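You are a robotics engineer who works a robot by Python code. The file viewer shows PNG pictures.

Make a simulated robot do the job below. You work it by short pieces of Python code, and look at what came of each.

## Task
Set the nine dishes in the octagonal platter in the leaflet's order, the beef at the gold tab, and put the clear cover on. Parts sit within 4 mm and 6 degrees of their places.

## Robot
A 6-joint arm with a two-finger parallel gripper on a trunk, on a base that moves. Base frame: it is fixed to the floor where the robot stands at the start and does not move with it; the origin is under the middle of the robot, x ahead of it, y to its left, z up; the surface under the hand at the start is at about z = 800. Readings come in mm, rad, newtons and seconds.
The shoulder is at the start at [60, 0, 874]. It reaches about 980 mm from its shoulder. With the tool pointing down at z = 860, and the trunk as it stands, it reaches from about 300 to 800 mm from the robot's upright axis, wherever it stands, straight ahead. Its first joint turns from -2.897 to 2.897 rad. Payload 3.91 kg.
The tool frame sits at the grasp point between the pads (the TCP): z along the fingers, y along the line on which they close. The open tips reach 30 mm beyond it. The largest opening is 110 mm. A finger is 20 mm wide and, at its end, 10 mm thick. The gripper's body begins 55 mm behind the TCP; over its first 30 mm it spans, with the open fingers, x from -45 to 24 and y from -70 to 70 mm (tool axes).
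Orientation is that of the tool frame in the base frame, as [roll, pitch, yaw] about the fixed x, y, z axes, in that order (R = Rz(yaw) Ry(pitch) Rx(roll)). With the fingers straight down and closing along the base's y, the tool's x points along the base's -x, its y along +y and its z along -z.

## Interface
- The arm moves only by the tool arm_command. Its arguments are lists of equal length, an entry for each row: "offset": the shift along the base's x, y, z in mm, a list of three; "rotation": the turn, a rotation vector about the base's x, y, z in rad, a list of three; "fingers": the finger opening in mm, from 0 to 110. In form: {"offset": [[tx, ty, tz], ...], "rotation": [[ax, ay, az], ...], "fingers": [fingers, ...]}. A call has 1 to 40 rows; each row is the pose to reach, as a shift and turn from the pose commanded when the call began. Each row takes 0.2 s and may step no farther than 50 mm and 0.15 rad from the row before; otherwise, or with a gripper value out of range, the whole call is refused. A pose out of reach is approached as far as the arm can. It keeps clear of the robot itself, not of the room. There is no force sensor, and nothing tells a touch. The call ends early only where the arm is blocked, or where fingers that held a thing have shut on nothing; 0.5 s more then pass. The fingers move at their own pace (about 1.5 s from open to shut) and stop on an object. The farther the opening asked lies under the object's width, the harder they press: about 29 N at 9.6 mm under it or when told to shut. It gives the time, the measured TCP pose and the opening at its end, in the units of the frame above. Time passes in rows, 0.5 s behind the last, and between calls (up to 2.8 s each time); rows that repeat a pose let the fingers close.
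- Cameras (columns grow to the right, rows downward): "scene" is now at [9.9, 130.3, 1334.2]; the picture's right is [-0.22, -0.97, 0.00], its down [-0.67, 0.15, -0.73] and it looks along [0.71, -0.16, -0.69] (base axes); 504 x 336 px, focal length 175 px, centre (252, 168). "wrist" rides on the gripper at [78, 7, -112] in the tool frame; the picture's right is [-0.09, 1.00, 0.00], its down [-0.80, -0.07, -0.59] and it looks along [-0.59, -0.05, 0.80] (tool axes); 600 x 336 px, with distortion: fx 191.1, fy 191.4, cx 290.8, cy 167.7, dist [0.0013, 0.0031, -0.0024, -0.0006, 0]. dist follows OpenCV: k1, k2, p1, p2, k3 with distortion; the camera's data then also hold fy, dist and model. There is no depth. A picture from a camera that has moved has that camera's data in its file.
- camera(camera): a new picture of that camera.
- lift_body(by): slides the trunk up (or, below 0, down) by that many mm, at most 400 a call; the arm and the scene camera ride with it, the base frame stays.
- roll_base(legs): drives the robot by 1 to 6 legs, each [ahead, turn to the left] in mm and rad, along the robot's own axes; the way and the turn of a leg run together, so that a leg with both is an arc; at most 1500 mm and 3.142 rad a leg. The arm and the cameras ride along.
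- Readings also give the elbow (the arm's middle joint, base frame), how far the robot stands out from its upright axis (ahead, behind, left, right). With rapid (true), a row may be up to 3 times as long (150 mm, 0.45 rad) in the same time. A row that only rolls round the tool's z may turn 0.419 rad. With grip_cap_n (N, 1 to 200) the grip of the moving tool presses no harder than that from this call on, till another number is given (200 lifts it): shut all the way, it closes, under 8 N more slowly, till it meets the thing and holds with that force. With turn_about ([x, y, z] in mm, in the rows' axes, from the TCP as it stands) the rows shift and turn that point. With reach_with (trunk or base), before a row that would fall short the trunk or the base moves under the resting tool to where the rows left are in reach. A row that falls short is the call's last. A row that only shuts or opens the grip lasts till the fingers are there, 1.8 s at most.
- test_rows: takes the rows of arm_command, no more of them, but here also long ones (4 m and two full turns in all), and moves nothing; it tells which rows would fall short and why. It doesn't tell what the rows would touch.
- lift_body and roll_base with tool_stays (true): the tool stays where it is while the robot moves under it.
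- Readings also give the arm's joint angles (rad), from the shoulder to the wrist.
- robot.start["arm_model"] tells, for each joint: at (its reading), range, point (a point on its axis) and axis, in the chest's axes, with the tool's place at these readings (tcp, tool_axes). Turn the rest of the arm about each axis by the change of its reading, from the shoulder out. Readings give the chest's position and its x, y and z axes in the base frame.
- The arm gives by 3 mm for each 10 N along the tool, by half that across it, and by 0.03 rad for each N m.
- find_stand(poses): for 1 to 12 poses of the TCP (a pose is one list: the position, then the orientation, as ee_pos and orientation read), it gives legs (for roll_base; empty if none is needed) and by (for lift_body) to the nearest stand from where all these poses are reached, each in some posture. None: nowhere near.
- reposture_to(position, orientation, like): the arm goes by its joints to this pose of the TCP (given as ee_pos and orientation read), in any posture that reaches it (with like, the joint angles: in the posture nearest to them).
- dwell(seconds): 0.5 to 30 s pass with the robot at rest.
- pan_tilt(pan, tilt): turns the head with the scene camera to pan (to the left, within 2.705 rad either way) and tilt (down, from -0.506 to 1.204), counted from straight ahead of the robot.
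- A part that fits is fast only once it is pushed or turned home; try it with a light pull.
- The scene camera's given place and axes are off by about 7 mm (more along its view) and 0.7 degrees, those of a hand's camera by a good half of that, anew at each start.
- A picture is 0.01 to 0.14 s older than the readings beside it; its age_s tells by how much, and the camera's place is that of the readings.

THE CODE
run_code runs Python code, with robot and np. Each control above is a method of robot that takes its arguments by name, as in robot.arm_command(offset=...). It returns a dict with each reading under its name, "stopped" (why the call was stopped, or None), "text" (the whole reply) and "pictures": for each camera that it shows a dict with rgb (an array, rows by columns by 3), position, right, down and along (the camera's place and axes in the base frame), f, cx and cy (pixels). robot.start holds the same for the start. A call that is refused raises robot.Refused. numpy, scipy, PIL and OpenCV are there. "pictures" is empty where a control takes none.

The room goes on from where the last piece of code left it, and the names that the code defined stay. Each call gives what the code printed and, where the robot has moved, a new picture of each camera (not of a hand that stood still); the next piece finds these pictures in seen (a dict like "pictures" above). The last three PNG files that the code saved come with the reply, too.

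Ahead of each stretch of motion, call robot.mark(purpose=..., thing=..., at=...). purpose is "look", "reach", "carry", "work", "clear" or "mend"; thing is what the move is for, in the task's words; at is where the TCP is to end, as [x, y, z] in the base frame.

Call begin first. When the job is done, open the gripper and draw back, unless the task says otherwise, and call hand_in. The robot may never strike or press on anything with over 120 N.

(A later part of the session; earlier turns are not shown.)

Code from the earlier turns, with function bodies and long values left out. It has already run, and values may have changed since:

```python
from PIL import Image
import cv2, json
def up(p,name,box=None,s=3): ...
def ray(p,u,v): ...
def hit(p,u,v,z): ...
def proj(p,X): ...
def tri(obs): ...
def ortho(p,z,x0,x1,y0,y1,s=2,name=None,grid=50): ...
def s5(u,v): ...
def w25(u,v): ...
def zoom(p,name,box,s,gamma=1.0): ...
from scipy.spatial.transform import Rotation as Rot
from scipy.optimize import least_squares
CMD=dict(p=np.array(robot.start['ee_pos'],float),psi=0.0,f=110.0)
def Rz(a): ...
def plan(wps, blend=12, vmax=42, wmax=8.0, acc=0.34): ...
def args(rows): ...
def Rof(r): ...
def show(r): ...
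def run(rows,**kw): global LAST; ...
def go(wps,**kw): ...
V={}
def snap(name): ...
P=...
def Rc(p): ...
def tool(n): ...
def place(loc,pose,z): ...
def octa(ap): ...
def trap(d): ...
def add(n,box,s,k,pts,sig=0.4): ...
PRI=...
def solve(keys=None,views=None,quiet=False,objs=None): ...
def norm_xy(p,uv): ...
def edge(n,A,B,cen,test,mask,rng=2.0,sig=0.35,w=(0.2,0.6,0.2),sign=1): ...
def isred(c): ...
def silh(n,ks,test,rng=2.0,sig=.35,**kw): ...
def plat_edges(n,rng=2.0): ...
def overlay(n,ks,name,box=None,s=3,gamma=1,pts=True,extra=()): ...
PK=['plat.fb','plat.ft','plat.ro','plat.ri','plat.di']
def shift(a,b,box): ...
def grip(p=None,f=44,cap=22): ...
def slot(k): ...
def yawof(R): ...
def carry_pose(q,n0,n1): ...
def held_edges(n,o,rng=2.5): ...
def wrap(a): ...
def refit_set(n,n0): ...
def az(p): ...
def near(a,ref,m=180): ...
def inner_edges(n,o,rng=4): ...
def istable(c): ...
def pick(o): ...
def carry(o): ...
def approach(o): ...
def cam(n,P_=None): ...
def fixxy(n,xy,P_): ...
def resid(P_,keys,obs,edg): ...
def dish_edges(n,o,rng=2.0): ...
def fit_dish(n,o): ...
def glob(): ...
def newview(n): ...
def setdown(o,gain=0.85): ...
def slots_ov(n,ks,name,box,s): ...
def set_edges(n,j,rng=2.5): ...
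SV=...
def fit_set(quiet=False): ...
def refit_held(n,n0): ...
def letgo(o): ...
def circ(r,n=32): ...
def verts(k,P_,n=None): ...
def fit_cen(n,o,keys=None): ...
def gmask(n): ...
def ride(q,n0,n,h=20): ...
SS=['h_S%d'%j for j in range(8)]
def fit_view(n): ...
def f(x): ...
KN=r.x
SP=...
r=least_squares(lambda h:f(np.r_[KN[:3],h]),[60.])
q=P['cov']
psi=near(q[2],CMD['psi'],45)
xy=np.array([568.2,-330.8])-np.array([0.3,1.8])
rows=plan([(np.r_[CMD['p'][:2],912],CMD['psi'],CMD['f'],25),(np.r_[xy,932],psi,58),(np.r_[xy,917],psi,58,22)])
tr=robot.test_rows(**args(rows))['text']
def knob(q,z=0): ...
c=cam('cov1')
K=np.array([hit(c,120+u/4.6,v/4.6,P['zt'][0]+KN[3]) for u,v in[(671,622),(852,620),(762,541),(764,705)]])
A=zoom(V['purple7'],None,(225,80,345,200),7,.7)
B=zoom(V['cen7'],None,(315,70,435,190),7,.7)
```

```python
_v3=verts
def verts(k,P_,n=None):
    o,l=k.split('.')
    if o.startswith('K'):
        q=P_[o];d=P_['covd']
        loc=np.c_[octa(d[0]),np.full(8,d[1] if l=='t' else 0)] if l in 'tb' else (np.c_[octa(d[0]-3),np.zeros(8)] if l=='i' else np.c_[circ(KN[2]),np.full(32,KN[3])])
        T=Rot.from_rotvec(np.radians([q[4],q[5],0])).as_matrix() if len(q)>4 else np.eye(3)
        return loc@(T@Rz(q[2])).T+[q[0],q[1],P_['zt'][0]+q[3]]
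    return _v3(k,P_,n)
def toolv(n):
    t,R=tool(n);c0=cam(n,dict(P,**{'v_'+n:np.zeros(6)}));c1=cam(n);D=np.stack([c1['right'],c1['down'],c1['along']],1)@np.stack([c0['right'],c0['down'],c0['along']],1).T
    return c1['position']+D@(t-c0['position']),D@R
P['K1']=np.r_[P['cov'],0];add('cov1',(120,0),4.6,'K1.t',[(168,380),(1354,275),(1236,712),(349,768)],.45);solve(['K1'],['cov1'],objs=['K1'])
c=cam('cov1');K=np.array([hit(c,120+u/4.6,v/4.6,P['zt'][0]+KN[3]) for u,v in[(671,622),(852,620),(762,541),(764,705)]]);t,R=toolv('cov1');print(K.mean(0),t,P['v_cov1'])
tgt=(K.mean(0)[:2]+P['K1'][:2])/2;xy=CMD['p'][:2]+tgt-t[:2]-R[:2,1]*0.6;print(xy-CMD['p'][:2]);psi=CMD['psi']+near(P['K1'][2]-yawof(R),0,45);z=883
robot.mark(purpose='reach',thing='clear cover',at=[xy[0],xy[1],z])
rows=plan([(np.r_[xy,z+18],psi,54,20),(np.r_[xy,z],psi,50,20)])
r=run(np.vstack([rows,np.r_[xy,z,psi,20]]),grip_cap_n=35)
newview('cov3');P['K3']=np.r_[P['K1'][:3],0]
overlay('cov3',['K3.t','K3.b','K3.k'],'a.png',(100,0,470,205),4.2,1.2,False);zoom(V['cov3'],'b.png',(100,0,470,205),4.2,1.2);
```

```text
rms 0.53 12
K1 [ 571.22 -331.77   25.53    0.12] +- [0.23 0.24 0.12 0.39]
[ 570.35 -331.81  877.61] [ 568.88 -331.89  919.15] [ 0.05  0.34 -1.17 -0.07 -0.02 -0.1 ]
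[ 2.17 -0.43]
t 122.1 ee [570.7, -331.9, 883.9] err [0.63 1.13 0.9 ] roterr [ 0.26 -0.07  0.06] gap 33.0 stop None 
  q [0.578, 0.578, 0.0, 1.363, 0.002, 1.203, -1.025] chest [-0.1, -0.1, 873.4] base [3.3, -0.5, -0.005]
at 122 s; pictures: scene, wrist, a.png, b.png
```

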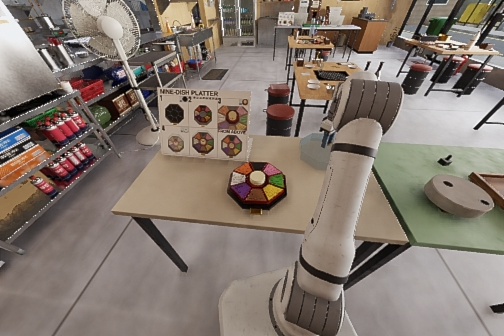

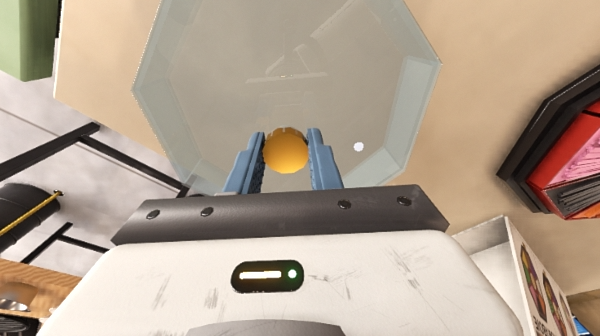

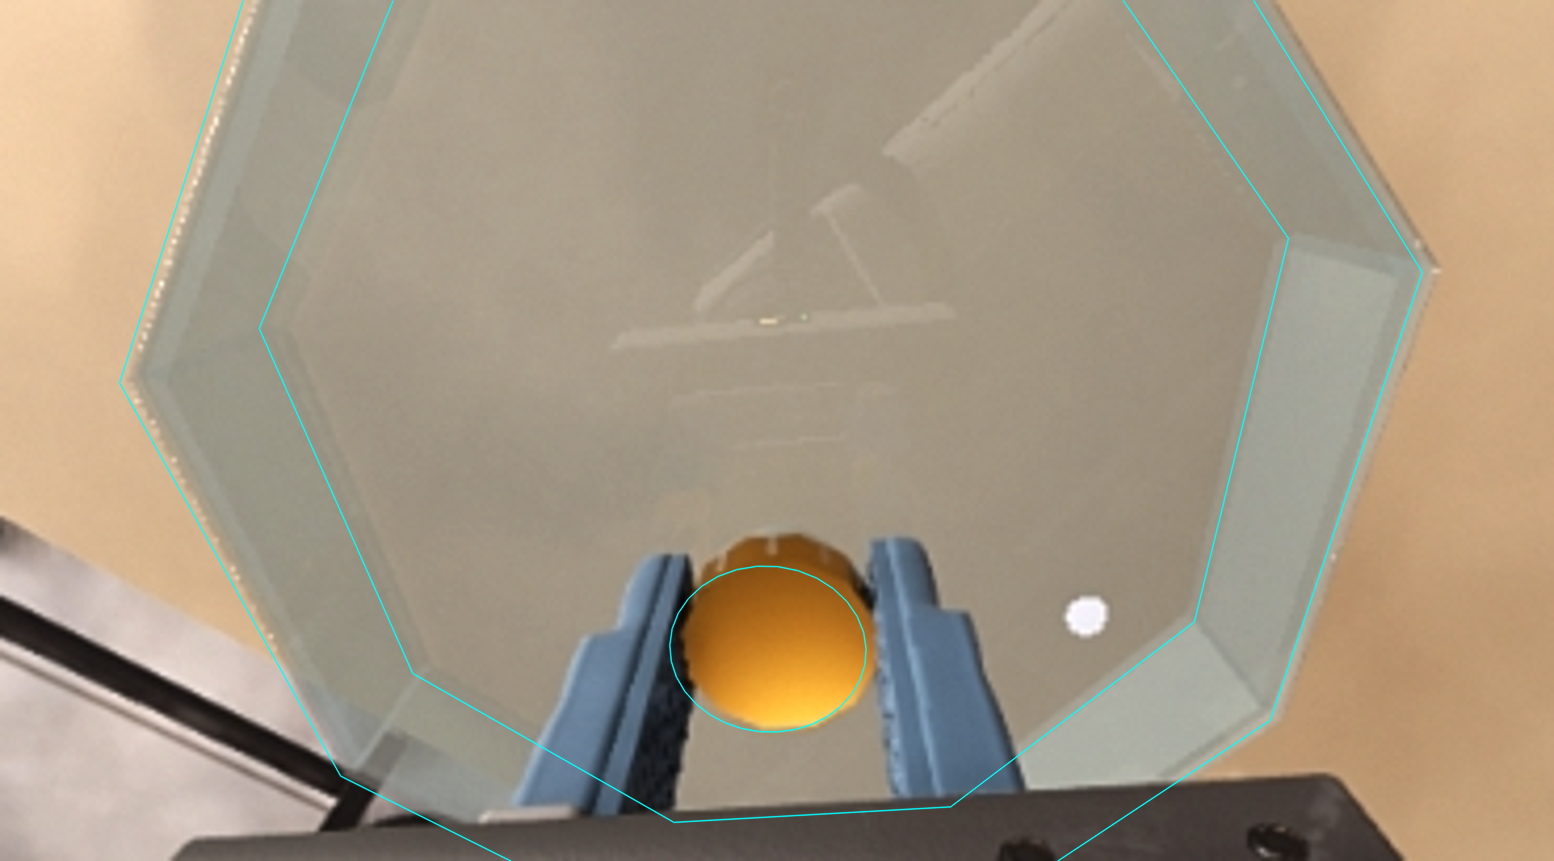

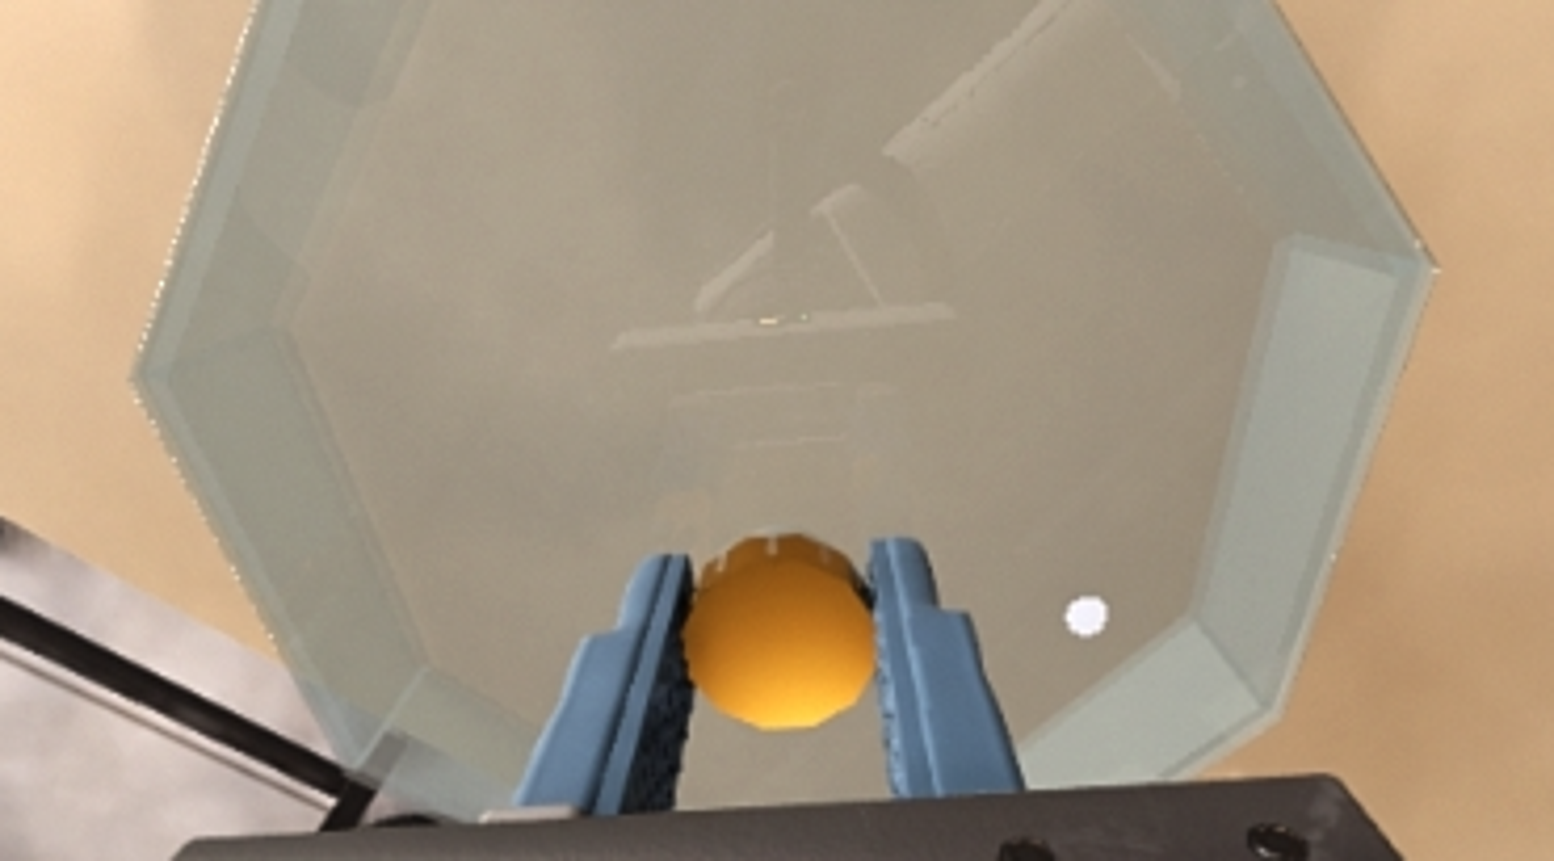

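```python
add('cov3',(100,0),4.2,'K3.t',[(129,379),(1441,267),(1280,718)],.45);PRI['K3']=(P['K3'].copy(),np.array([5,5,5,1.5]));solve(['K3'],['cov3'],objs=['K3'])
def cov_edges(n,o,rng=2.5):
    silh(n,[o+'.t'],lambda i,out:istable(out) and (i[0]-i[2])<0.72*(out[0]-out[2]),rng,w=(1,0,-1))
for it in range(2): cov_edges('cov3','K3');solve(['K3'],['cov3'],objs=['K3'])
q=P['K3'];t,R=tool('cov3');print('in hand',R.T@(np.r_[q[:2],P['zt'][0]+q[3]]-t),near(q[2]-yawof(R),0,45))
psi=CMD['psi']+near(P['plat'][2]-q[2],0,45);xy=P['plat'][:2]-Rz(psi-CMD['psi'])[:2,:2]@(q[:2]-t[:2])-np.array([0.2,1.5]);print(psi,xy)
rows=plan([(np.r_[CMD['p'][:2],950],CMD['psi'],20,22),(np.r_[xy,962],psi,20,32),(np.r_[xy,923],psi,20,14)])
tr=robot.test_rows(**args(rows))['text'];print(len(rows),tr);assert 'every row' in tr
robot.mark(purpose='carry',thing='clear cover',at=[xy[0],xy[1],897]);run(rows)
newview('cov4');P['K4']=np.r_[ride(q,'cov3','cov4',45),0,0];print(P['K4'])
overlay('cov4',['K4.t','K4.k','plat.ft']+[s+'.t' for s in SS],'a.png',(100,0,470,205),4.2,1,False);zoom(V['cov4'],'b.png',(100,0,470,205),4.2,1);
```

```text
rms 0.41 10
K3 [ 569.65 -329.94   25.52    0.31] +- [0.19 0.22 0.1  0.3 ]
rms 0.6 25
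K3 [ 570.01 -330.15   25.56    0.5 ] +- [0.06 0.05 0.07 0.08]
rms 0.6 25
K3 [ 570.01 -330.14   25.56    0.49] +- [0.06 0.05 0.07 0.08]
in hand [ 0.01  0.11 82.55] 0.00661670139304249
28.623260850567902 [450.77  20.45]
21 every row is in reach
t 126.7 ee [451.2, 21.0, 923.4] err [0.43 0.55 0.4 ] roterr [ 0.14 -0.06  0.12] gap 32.9 stop None 
  q [-0.054, 0.024, 0.0, 2.044, 0.002, 1.073, -0.45] chest [0.0, -0.1, 873.4] base [3.3, -0.5, -0.005]
[450.91  22.19  28.69  38.85   0.     0.  ]
at 127 s; pictures: scene, wrist, a.png, b.png
```

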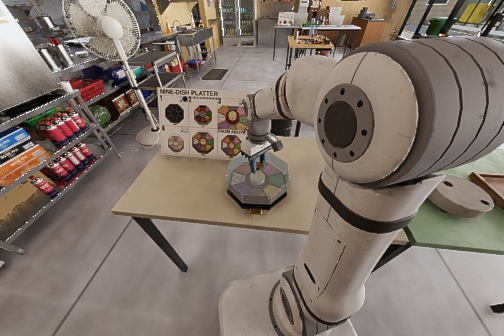

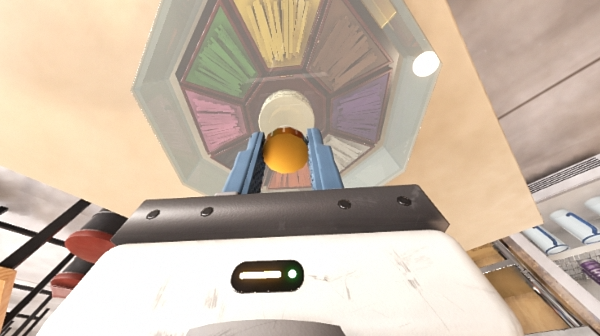

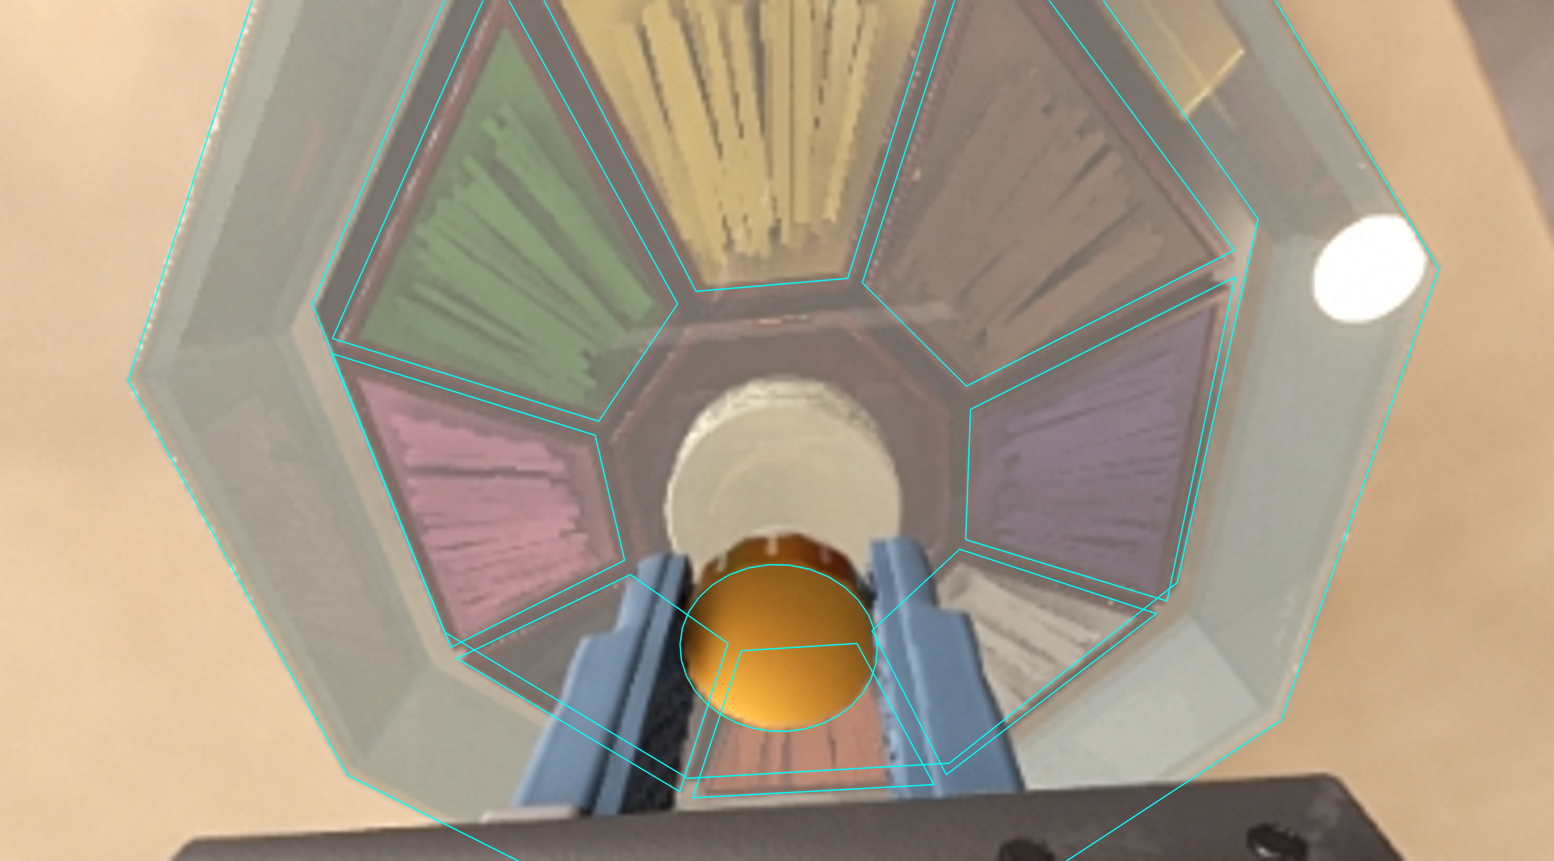

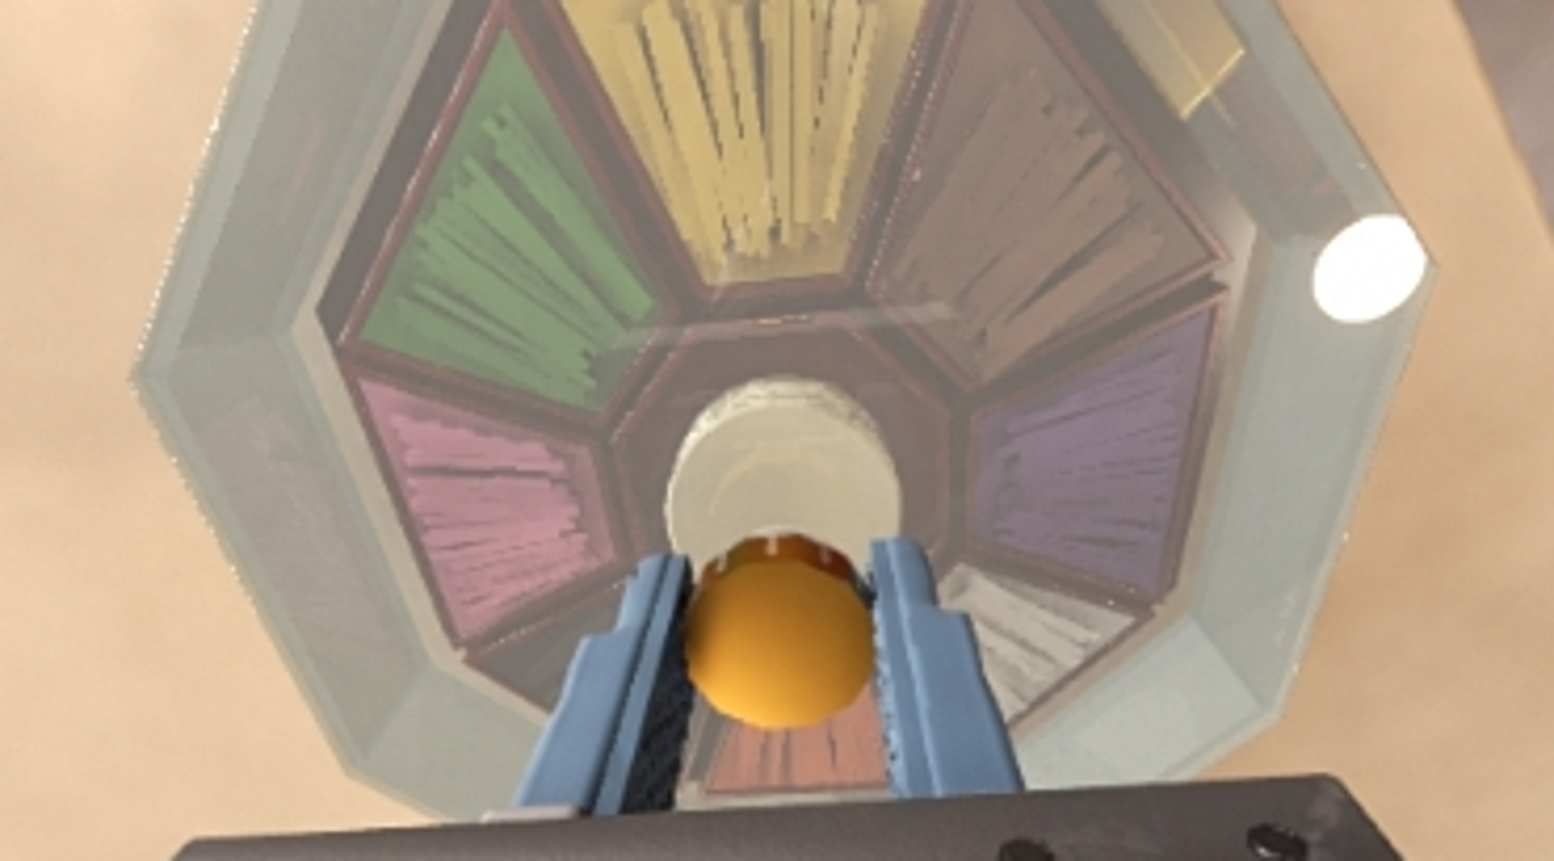

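```python
b=(100,0);n='cov4'
add(n,b,4.2,'h_S2.t',[(337,345),(601,425),(680,308)],.5);add(n,b,4.2,'h_S3.t',[(453,649)],.5);add(n,b,4.2,'h_S4.t',[(462,660)],.5)
add(n,b,4.2,'h_S0.t',[(1229,259),(862,289),(965,392)],.5);add(n,b,4.2,'h_S7.t',[(1229,288),(1163,603)],.5);add(n,b,4.2,'h_S6.t',[(1154,613)],.5)
add(n,b,4.2,'h_S1.t',[(699,297),(846,284)],.5);add(n,b,4.2,'plat.ft',[(316,311),(1256,223)],.5)
solve(['v_cov4'],[n]);print(P['v_cov4']);q=ride(P['K3'],'cov3','cov4',0);print(q,P['plat']);P['K4']=np.r_[q,0,0]
PRI['K4']=(P['K4'].copy(),np.array([1,1,1,.5,1,1]))
for it in range(2): cov_edges('cov4','K4');solve(['K4'],['cov4'],objs=['K4'])
overlay('cov4',['K4.t','K4.i','plat.ft']+[s+'.t' for s in SS],'a.png',(100,0,470,205),4.2,1)
```

```text
rms 0.78 36
[-0.07 -0.35 -1.83  0.01  0.    0.01]
[449.7   21.51  28.68  40.09] [450.98  22.3  163.71]
rms 0.48 22
K4 [449.7   21.45  28.69  39.99  -0.04   0.34] +- [0.07 0.07 0.11 0.08 0.14 0.17]
rms 0.49 22
K4 [449.69  21.45  28.69  40.    -0.04   0.35] +- [0.07 0.07 0.11 0.08 0.14 0.17]
at 127 s; pictures: a.png
```

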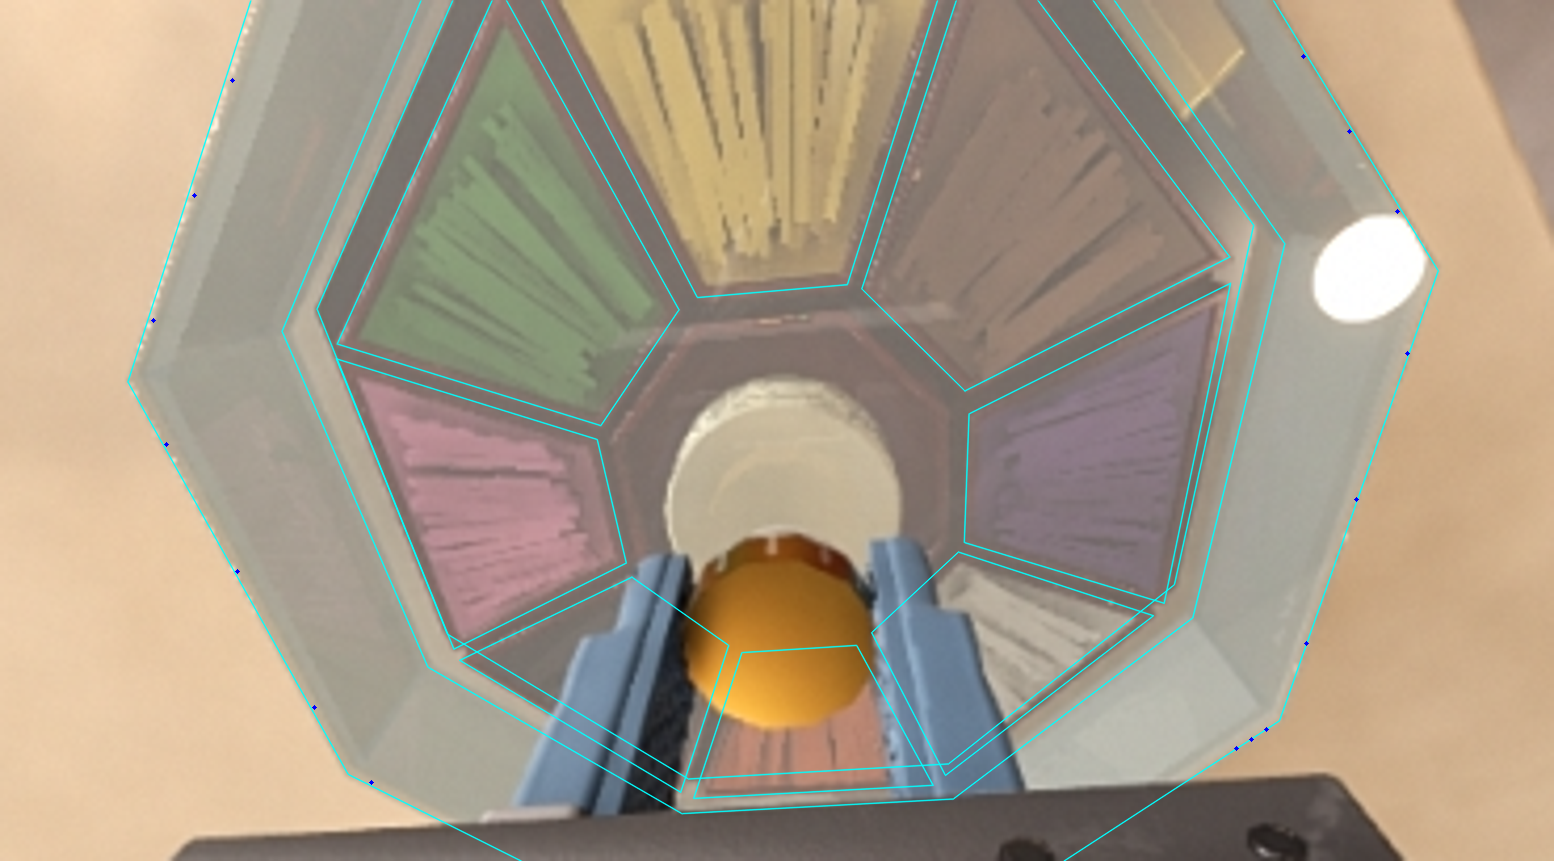

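```python
p=np.r_[CMD['p'][:2]+[0.9,0.6],896]
robot.mark(purpose='carry',thing='clear cover',at=p.tolist())
go([(np.r_[p[:2],911],CMD['psi'],20,10),(p,CMD['psi'],20,6)])
newview('cov5');P['K5']=np.r_[ride(P['K3'],'cov3','cov5',0),0,0];print(P['K5'])
overlay('cov5',['K5.t','plat.ft']+[s+'.t' for s in SS],'a.png',(100,0,470,205),4.2,1,False);zoom(V['cov5'],'b.png',(100,0,470,205),4.2,1);zoom(V['s_cov5'],'c.png',(215,140,300,225),10,.7);
```

```text
t 128.3 ee [452.5, 23.2, 901.4] err [0.83 2.15 5.4 ] roterr [ 0.14 -0.06  0.12] gap 32.9 stop None 
  q [-0.056, 0.054, 0.0, 2.079, 0.002, 1.009, -0.447] chest [-0.5, -0.1, 873.6] base [3.3, -0.5, -0.005]
[451.89  23.89  28.82  16.34   0.     0.  ]
at 128 s; pictures: scene, wrist, a.png, b.png, c.png
```

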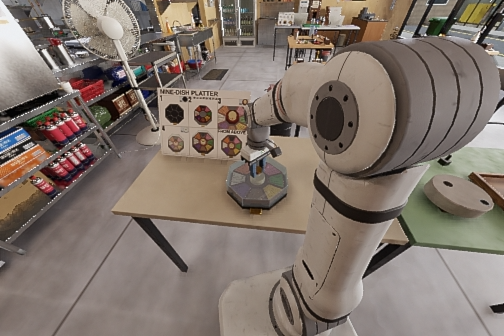

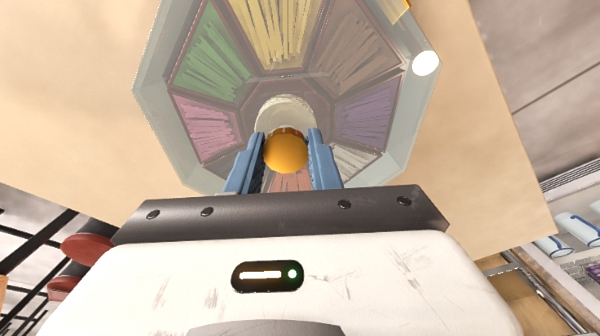

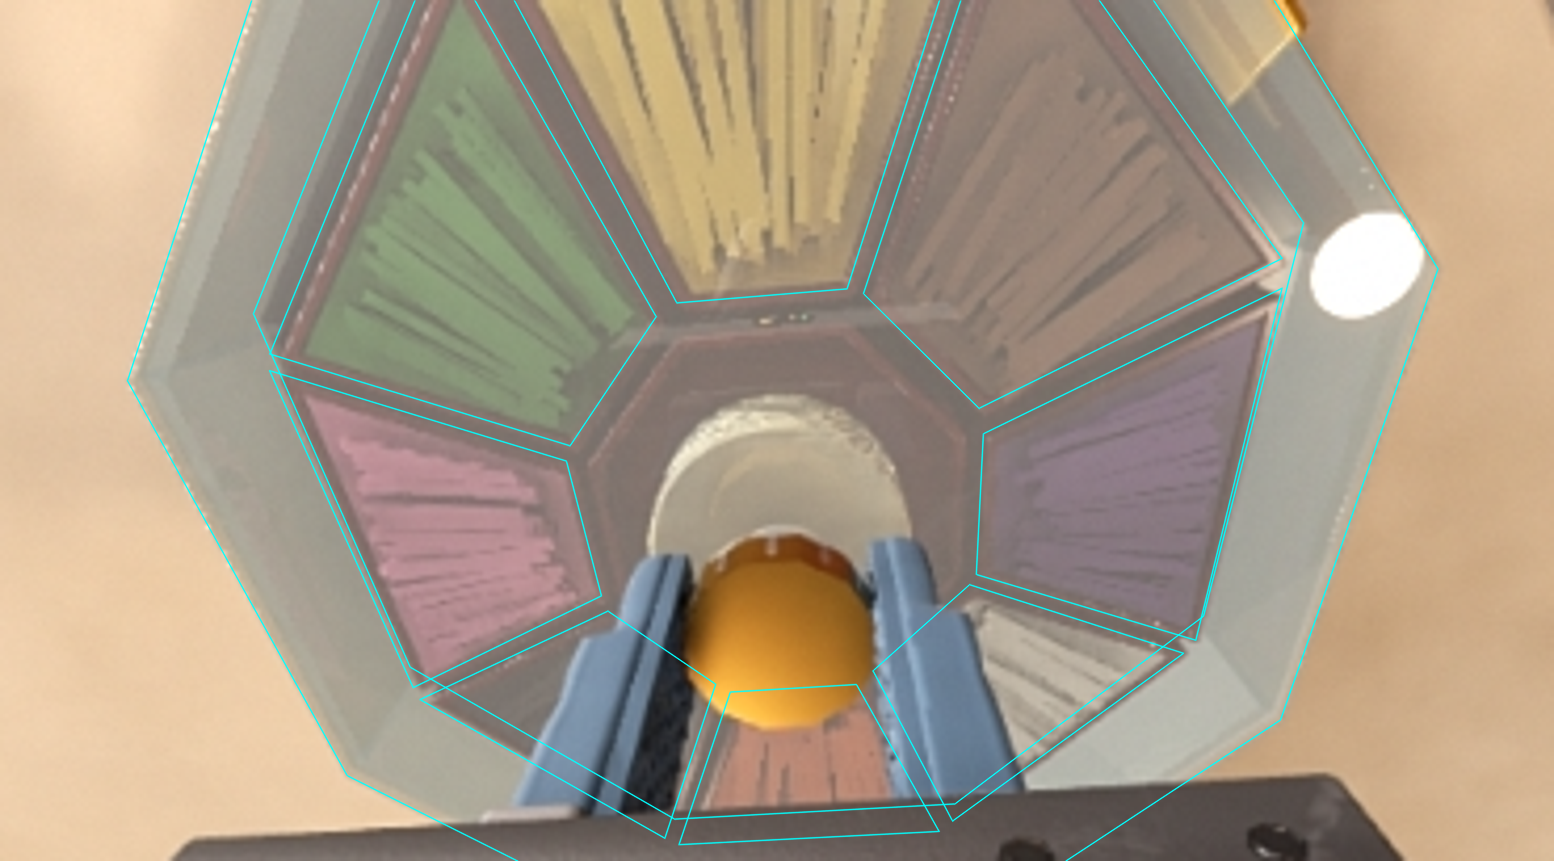

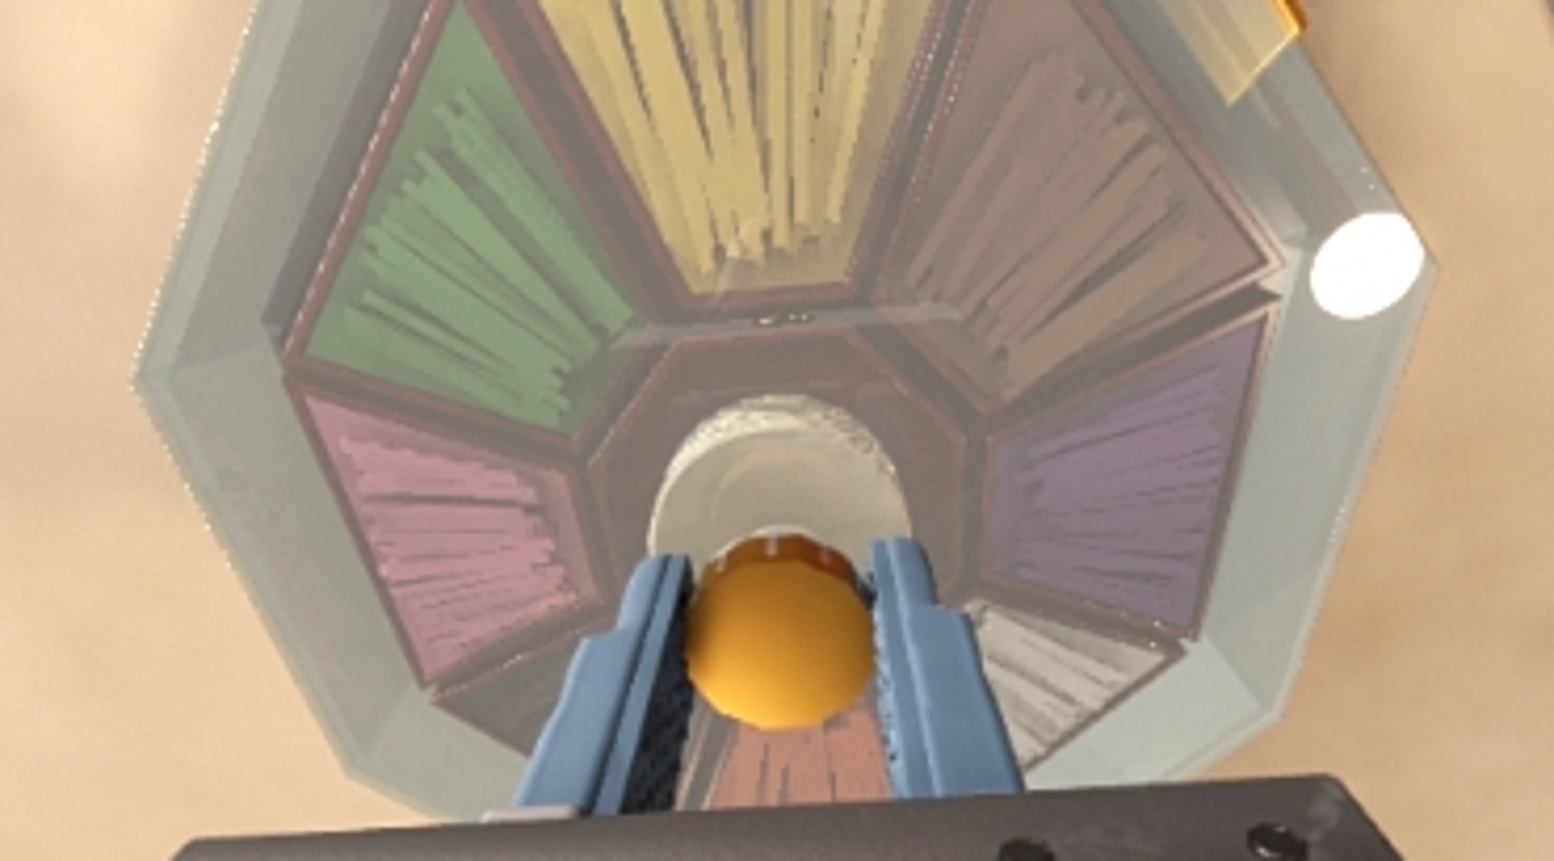

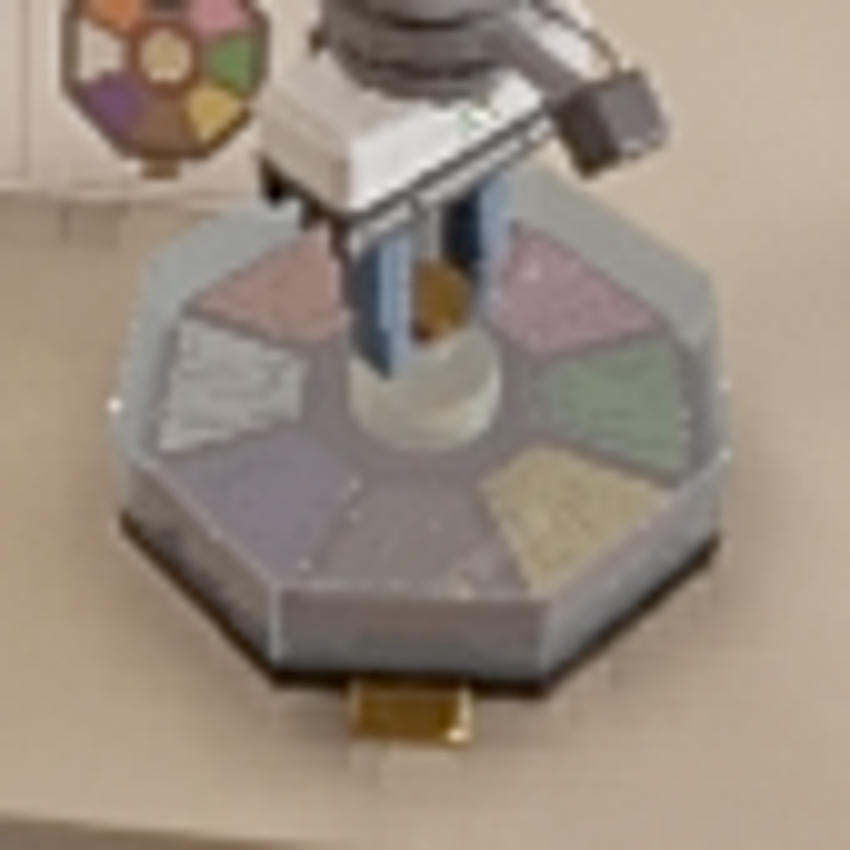

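```python
b=(100,0);n='cov5'
add(n,b,4.2,'h_S2.t',[(280,363),(576,451),(661,323)],.5);add(n,b,4.2,'h_S3.t',[(420,689),(281,380)],.5);add(n,b,4.2,'h_S4.t',[(429,703)],.5)
add(n,b,4.2,'h_S0.t',[(1282,265),(866,299),(981,415)],.5);add(n,b,4.2,'h_S7.t',[(1284,297),(1197,642)],.5);add(n,b,4.2,'h_S6.t',[(1186,654)],.5)
add(n,b,4.2,'h_S1.t',[(682,309),(849,295)],.5);add(n,b,4.2,'plat.ft',[(263,323),(1306,232)],.5)
solve(['v_cov5'],[n]);print(P['v_cov5']);q=ride(P['K3'],'cov3','cov5',0);print(q,P['plat']);P['K5']=np.r_[q,0,0]
PRI['K5']=(P['K5'].copy(),np.array([1,1,1,.5,1,1]))
for it in range(2): cov_edges('cov5','K5');solve(['K5'],['cov5'],objs=['K5'])
print(P['pfl'],P['prim'])
def boost(n,box,s,lo=5,g=3):
    a=np.asarray(V[n]['rgb']).astype(float)[box[1]:box[3],box[0]:box[2]];return np.array(Image.fromarray(np.clip((a-lo)*g,0,255).astype(np.uint8)).resize(((box[2]-box[0])*s,(box[3]-box[1])*s),Image.BICUBIC))
Image.fromarray(np.hstack([boost('orange1',(365,40,445,175),8,5,2.5),boost('cov1',(468,65,548,200),8,5,2.5)])).save('a.png')
overlay('orange1',PK,'b.png',(365,40,445,175),8,.5,False)
zoom(V['cen3'],'c.png',(440,0,600,75),9,.6);
```

```text
rms 0.74 38
[-0.5  -0.58 -1.45  0.02 -0.14  0.04]
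[450.98  22.43  28.71  17.13] [450.98  22.3  163.71]
rms 0.48 23
K5 [450.91  22.5   28.73  17.18  -0.06   0.18] +- [0.07 0.07 0.11 0.07 0.13 0.16]
rms 0.46 23
K5 [450.92  22.49  28.73  17.19  -0.04   0.16] +- [0.07 0.07 0.11 0.07 0.13 0.15]
[113.61  14.78] [106.99 101.73  22.23]
at 128 s; pictures: a.png, b.png, c.png
```

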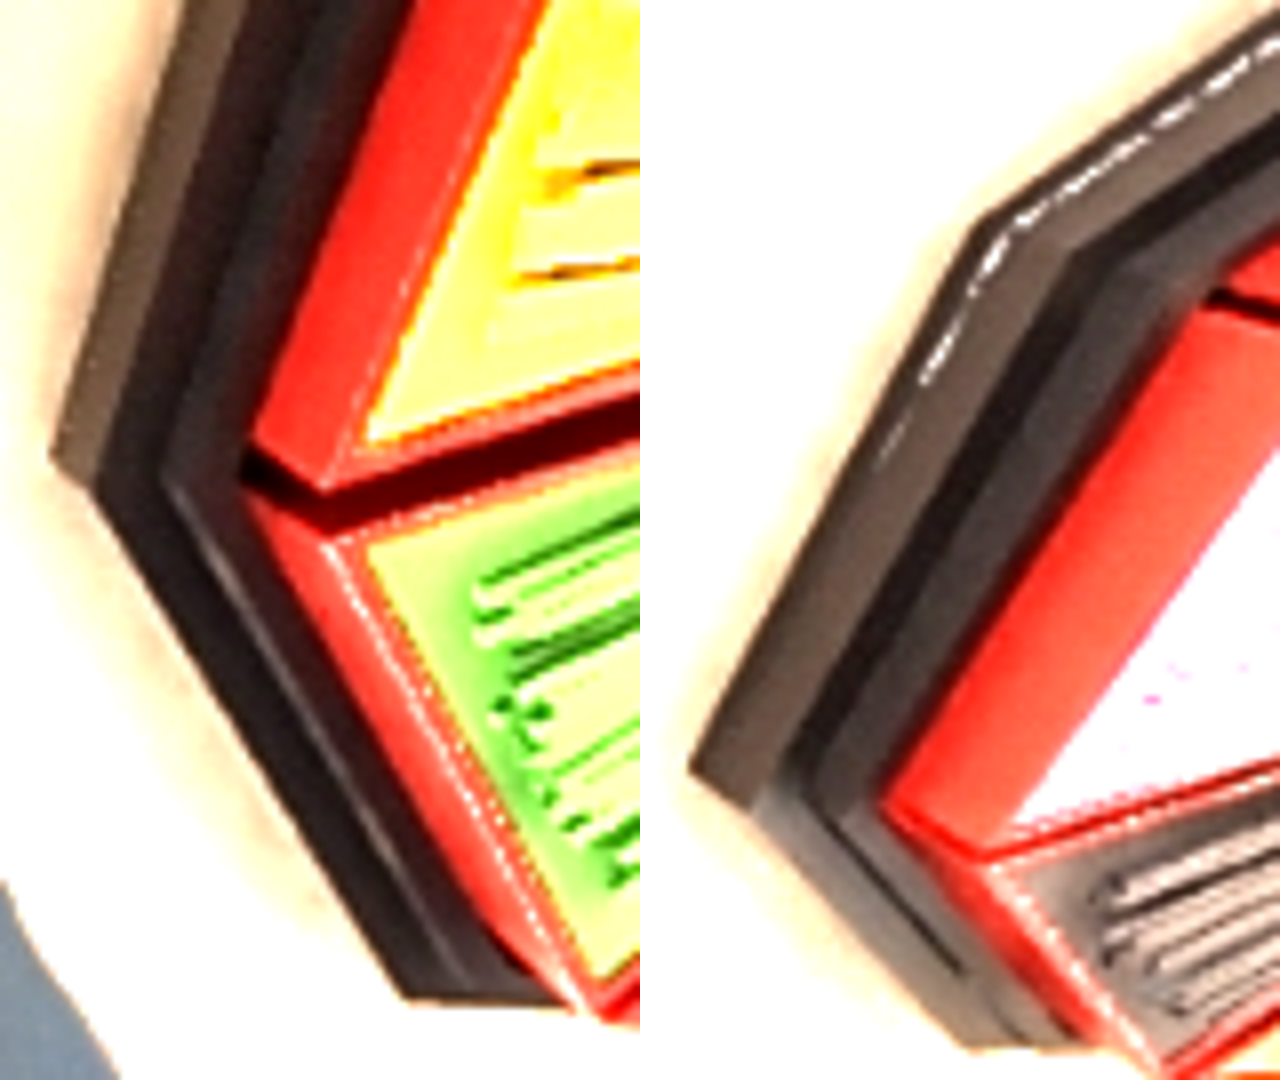

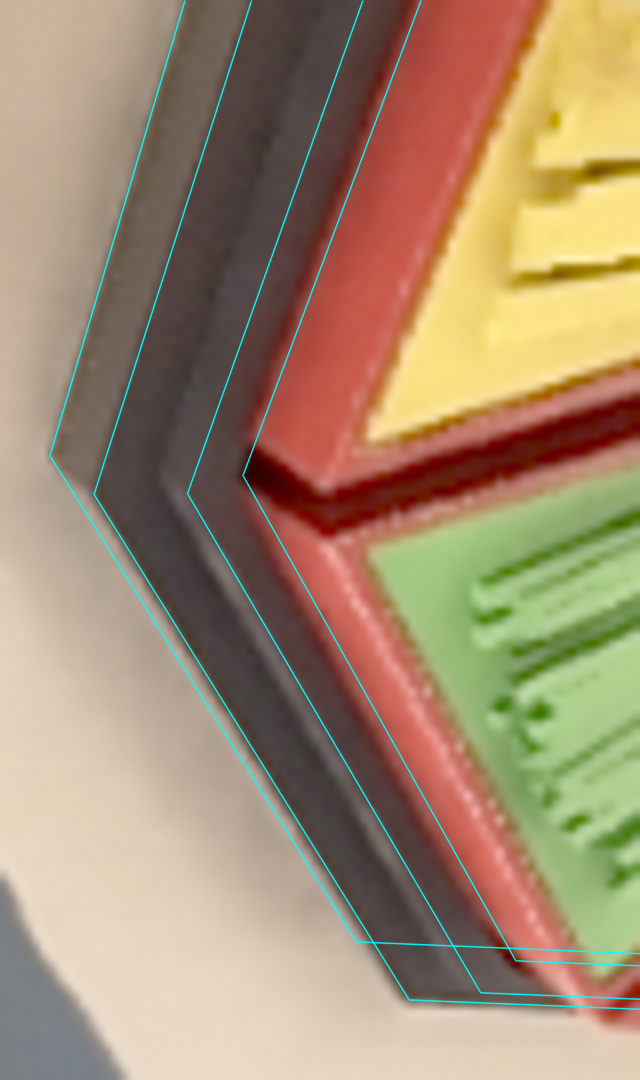

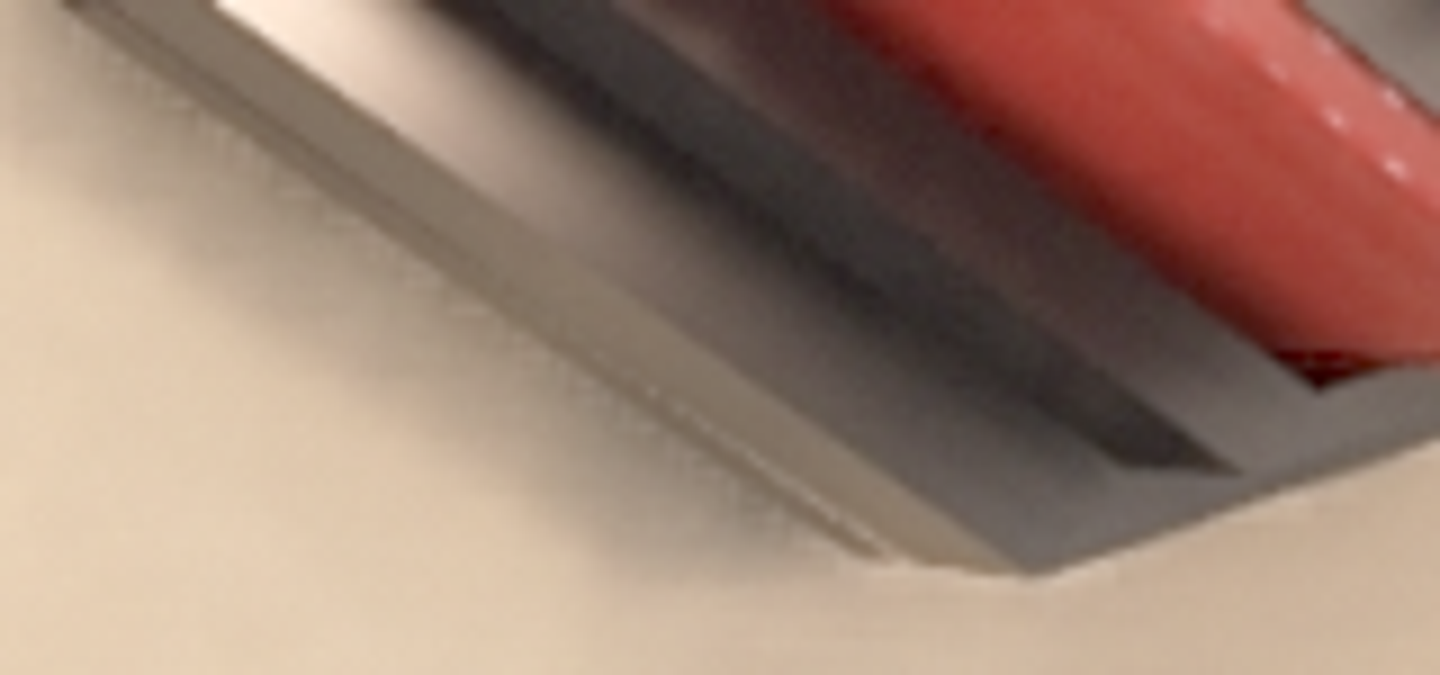

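```python
def vert_h(n,b,s,lo,hi,z0):
    c=cam(n);X=hit(c,b[0]+lo[0]/s,b[1]+lo[1]/s,z0);q=np.array([b[0]+hi[0]/s,b[1]+hi[1]/s])
    r=least_squares(lambda h:proj(c,X+[0,0,h[0]])-q,[10.]);return r.x[0].round(2),r.fun.round(2),(np.linalg.norm(X[:2]-P['plat'][:2])*np.cos(np.pi/8)).round(1)
z=P['zt'][0]
print('ledge',vert_h('cen3',(440,0),9,(880,562),(1033,578),z),vert_h('cov1',(468,65),8,(686-640,769),(750-640,812),z),vert_h('cov1',(468,65),8,(977-640,218),(1074-640,252),z),vert_h('orange1',(365,40),8,(48,456),(93,497),z))
print('rim over ledge',vert_h('cen3',(440,0),9,(1120,468),(1249,476),z+15.5))
for n in('s_cov5','s_cov1'): zoom(V[n],n+'.png',(222,190,292,220),18,.6)
overlay('s_cov5',['K5.t','K5.b','plat.fb'],'c.png',(215,140,300,225),10,.7,False)
```

```text
ledge (np.float64(11.78), array([-0.04,  0.3 ]), np.float64(114.6)) (np.float64(13.9), array([-0.23,  0.32]), np.float64(114.0)) (np.float64(14.23), array([ 0.2 , -0.68]), np.float64(113.8)) (np.float64(15.3), array([ 0.09, -0.1 ]), np.float64(113.8))
rim over ledge (np.float64(7.94), array([-0.  ,  0.05]), np.float64(107.2))
at 128 s; pictures: s_cov5.png, s_cov1.png, c.png
```

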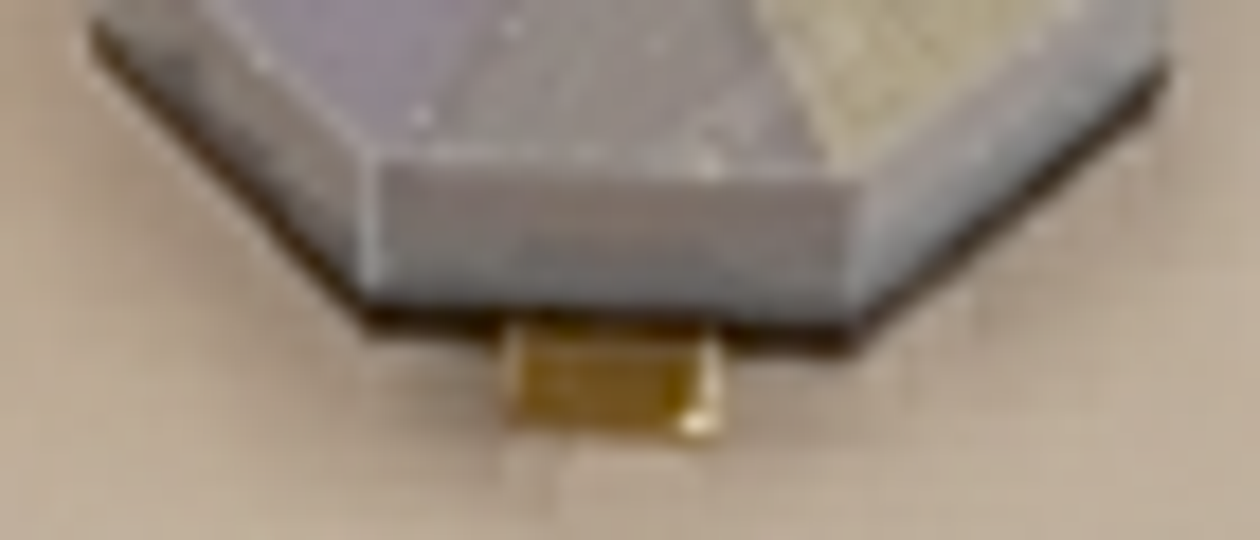

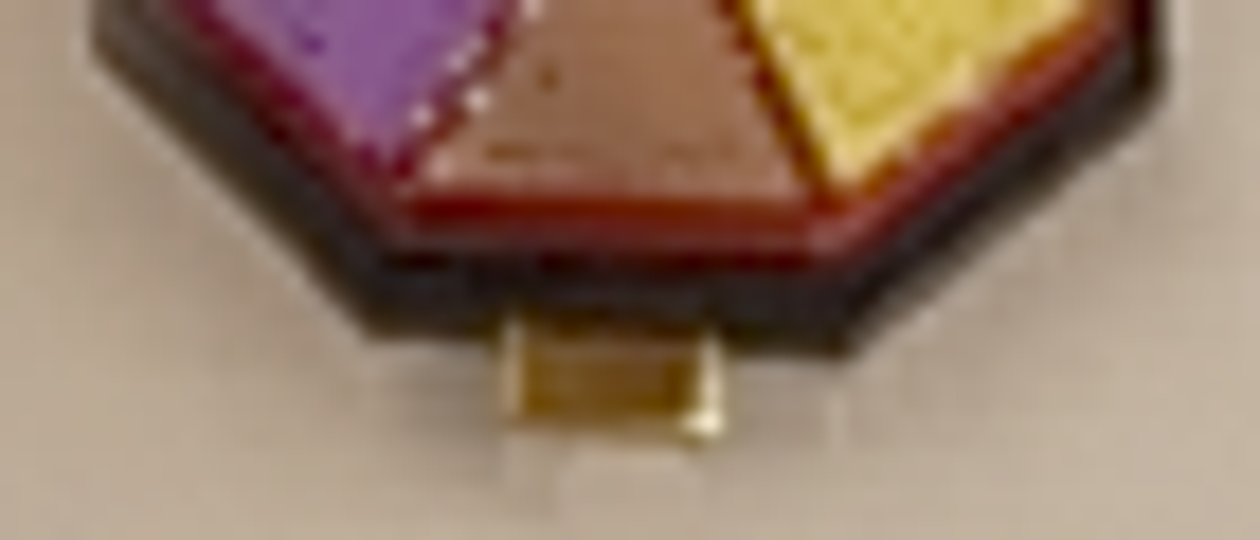

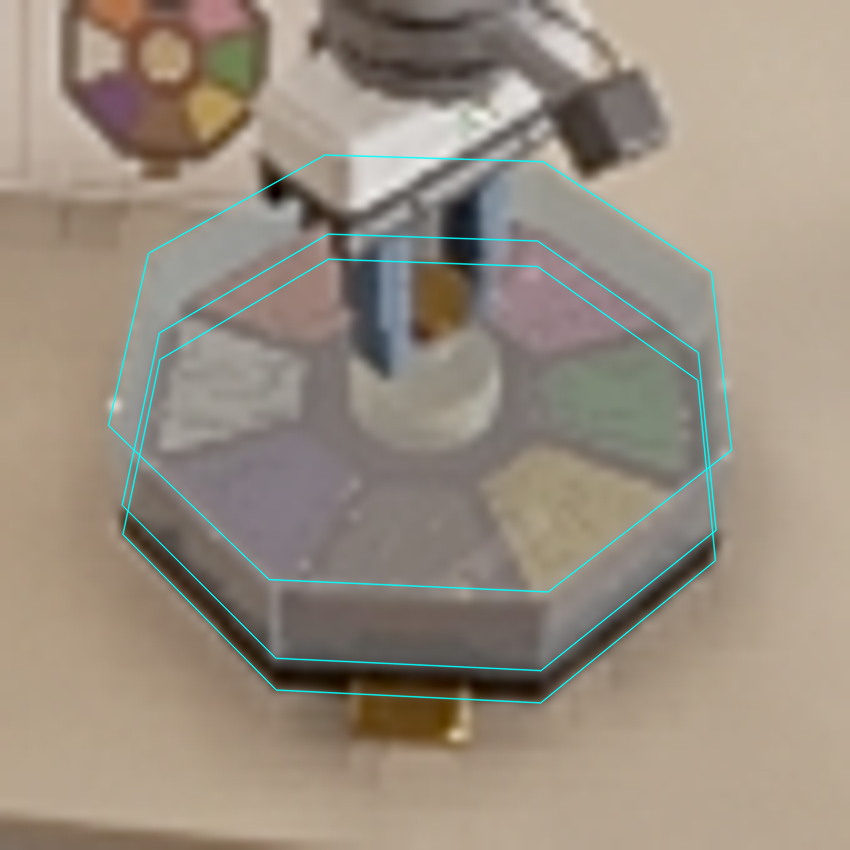

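```python
robot.mark(purpose='work',thing='clear cover',at=[CMD['p'][0],CMD['p'][1],898])
run(np.array([np.r_[CMD['p'][:2],z,CMD['psi'],20] for z in(894.5,892,890)]))
newview('cov6')
def aff(a,b,mask):
    f=lambda p:cv2.cvtColor(np.asarray(p['rgb']).astype(np.uint8),cv2.COLOR_RGB2GRAY).astype(np.float32)
    M=np.eye(2,3,dtype=np.float32);cc,M=cv2.findTransformECC(f(V[a]),f(V[b]),M,cv2.MOTION_AFFINE,(3,200,1e-7),mask,3);return cc,M
m=np.zeros((336,600),np.uint8);m[5:90,190:380]=1;m[90:145,190:240]=1;m[90:145,335:380]=1
cc,M=aff('cov5','cov6',m);print(cc,M.round(4).tolist(),'closer by mm',(M[0,0]-1)*165,M@[286,100,1]-[286,100]);print(shift(V['cov5'],V['cov6'],(266,122,306,178)),tool('cov6')[0],tool('cov5')[0],tool('cov3')[0])
zoom(V['cov6'],'b.png',(100,0,470,205),4.2,1);
```

```text
t 129.1 ee [452.5, 23.2, 901.4] err [ 0.83  2.15 11.4 ] roterr [ 0.19 -0.16  0.12] gap 32.9 stop None 
  q [-0.056, 0.056, 0.0, 2.077, 0.003, 1.005, -0.449] chest [-1.2, 0.2, 873.7] base [3.3, -0.5, -0.005]
0.9978713576950065 [[1.0006999969482422, 9.999999747378752e-05, -0.18459999561309814], [-0.0005000000237487257, 0.9998999834060669, 0.08030000329017639]] closer by mm 0.11184096 [ 0.02 -0.08]
[0.02 0.  ] [451.81  23.6  901.27] [451.8   23.6  901.31] [ 569.98 -330.5   885.46]
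at 129 s; pictures: scene, wrist, b.png
```

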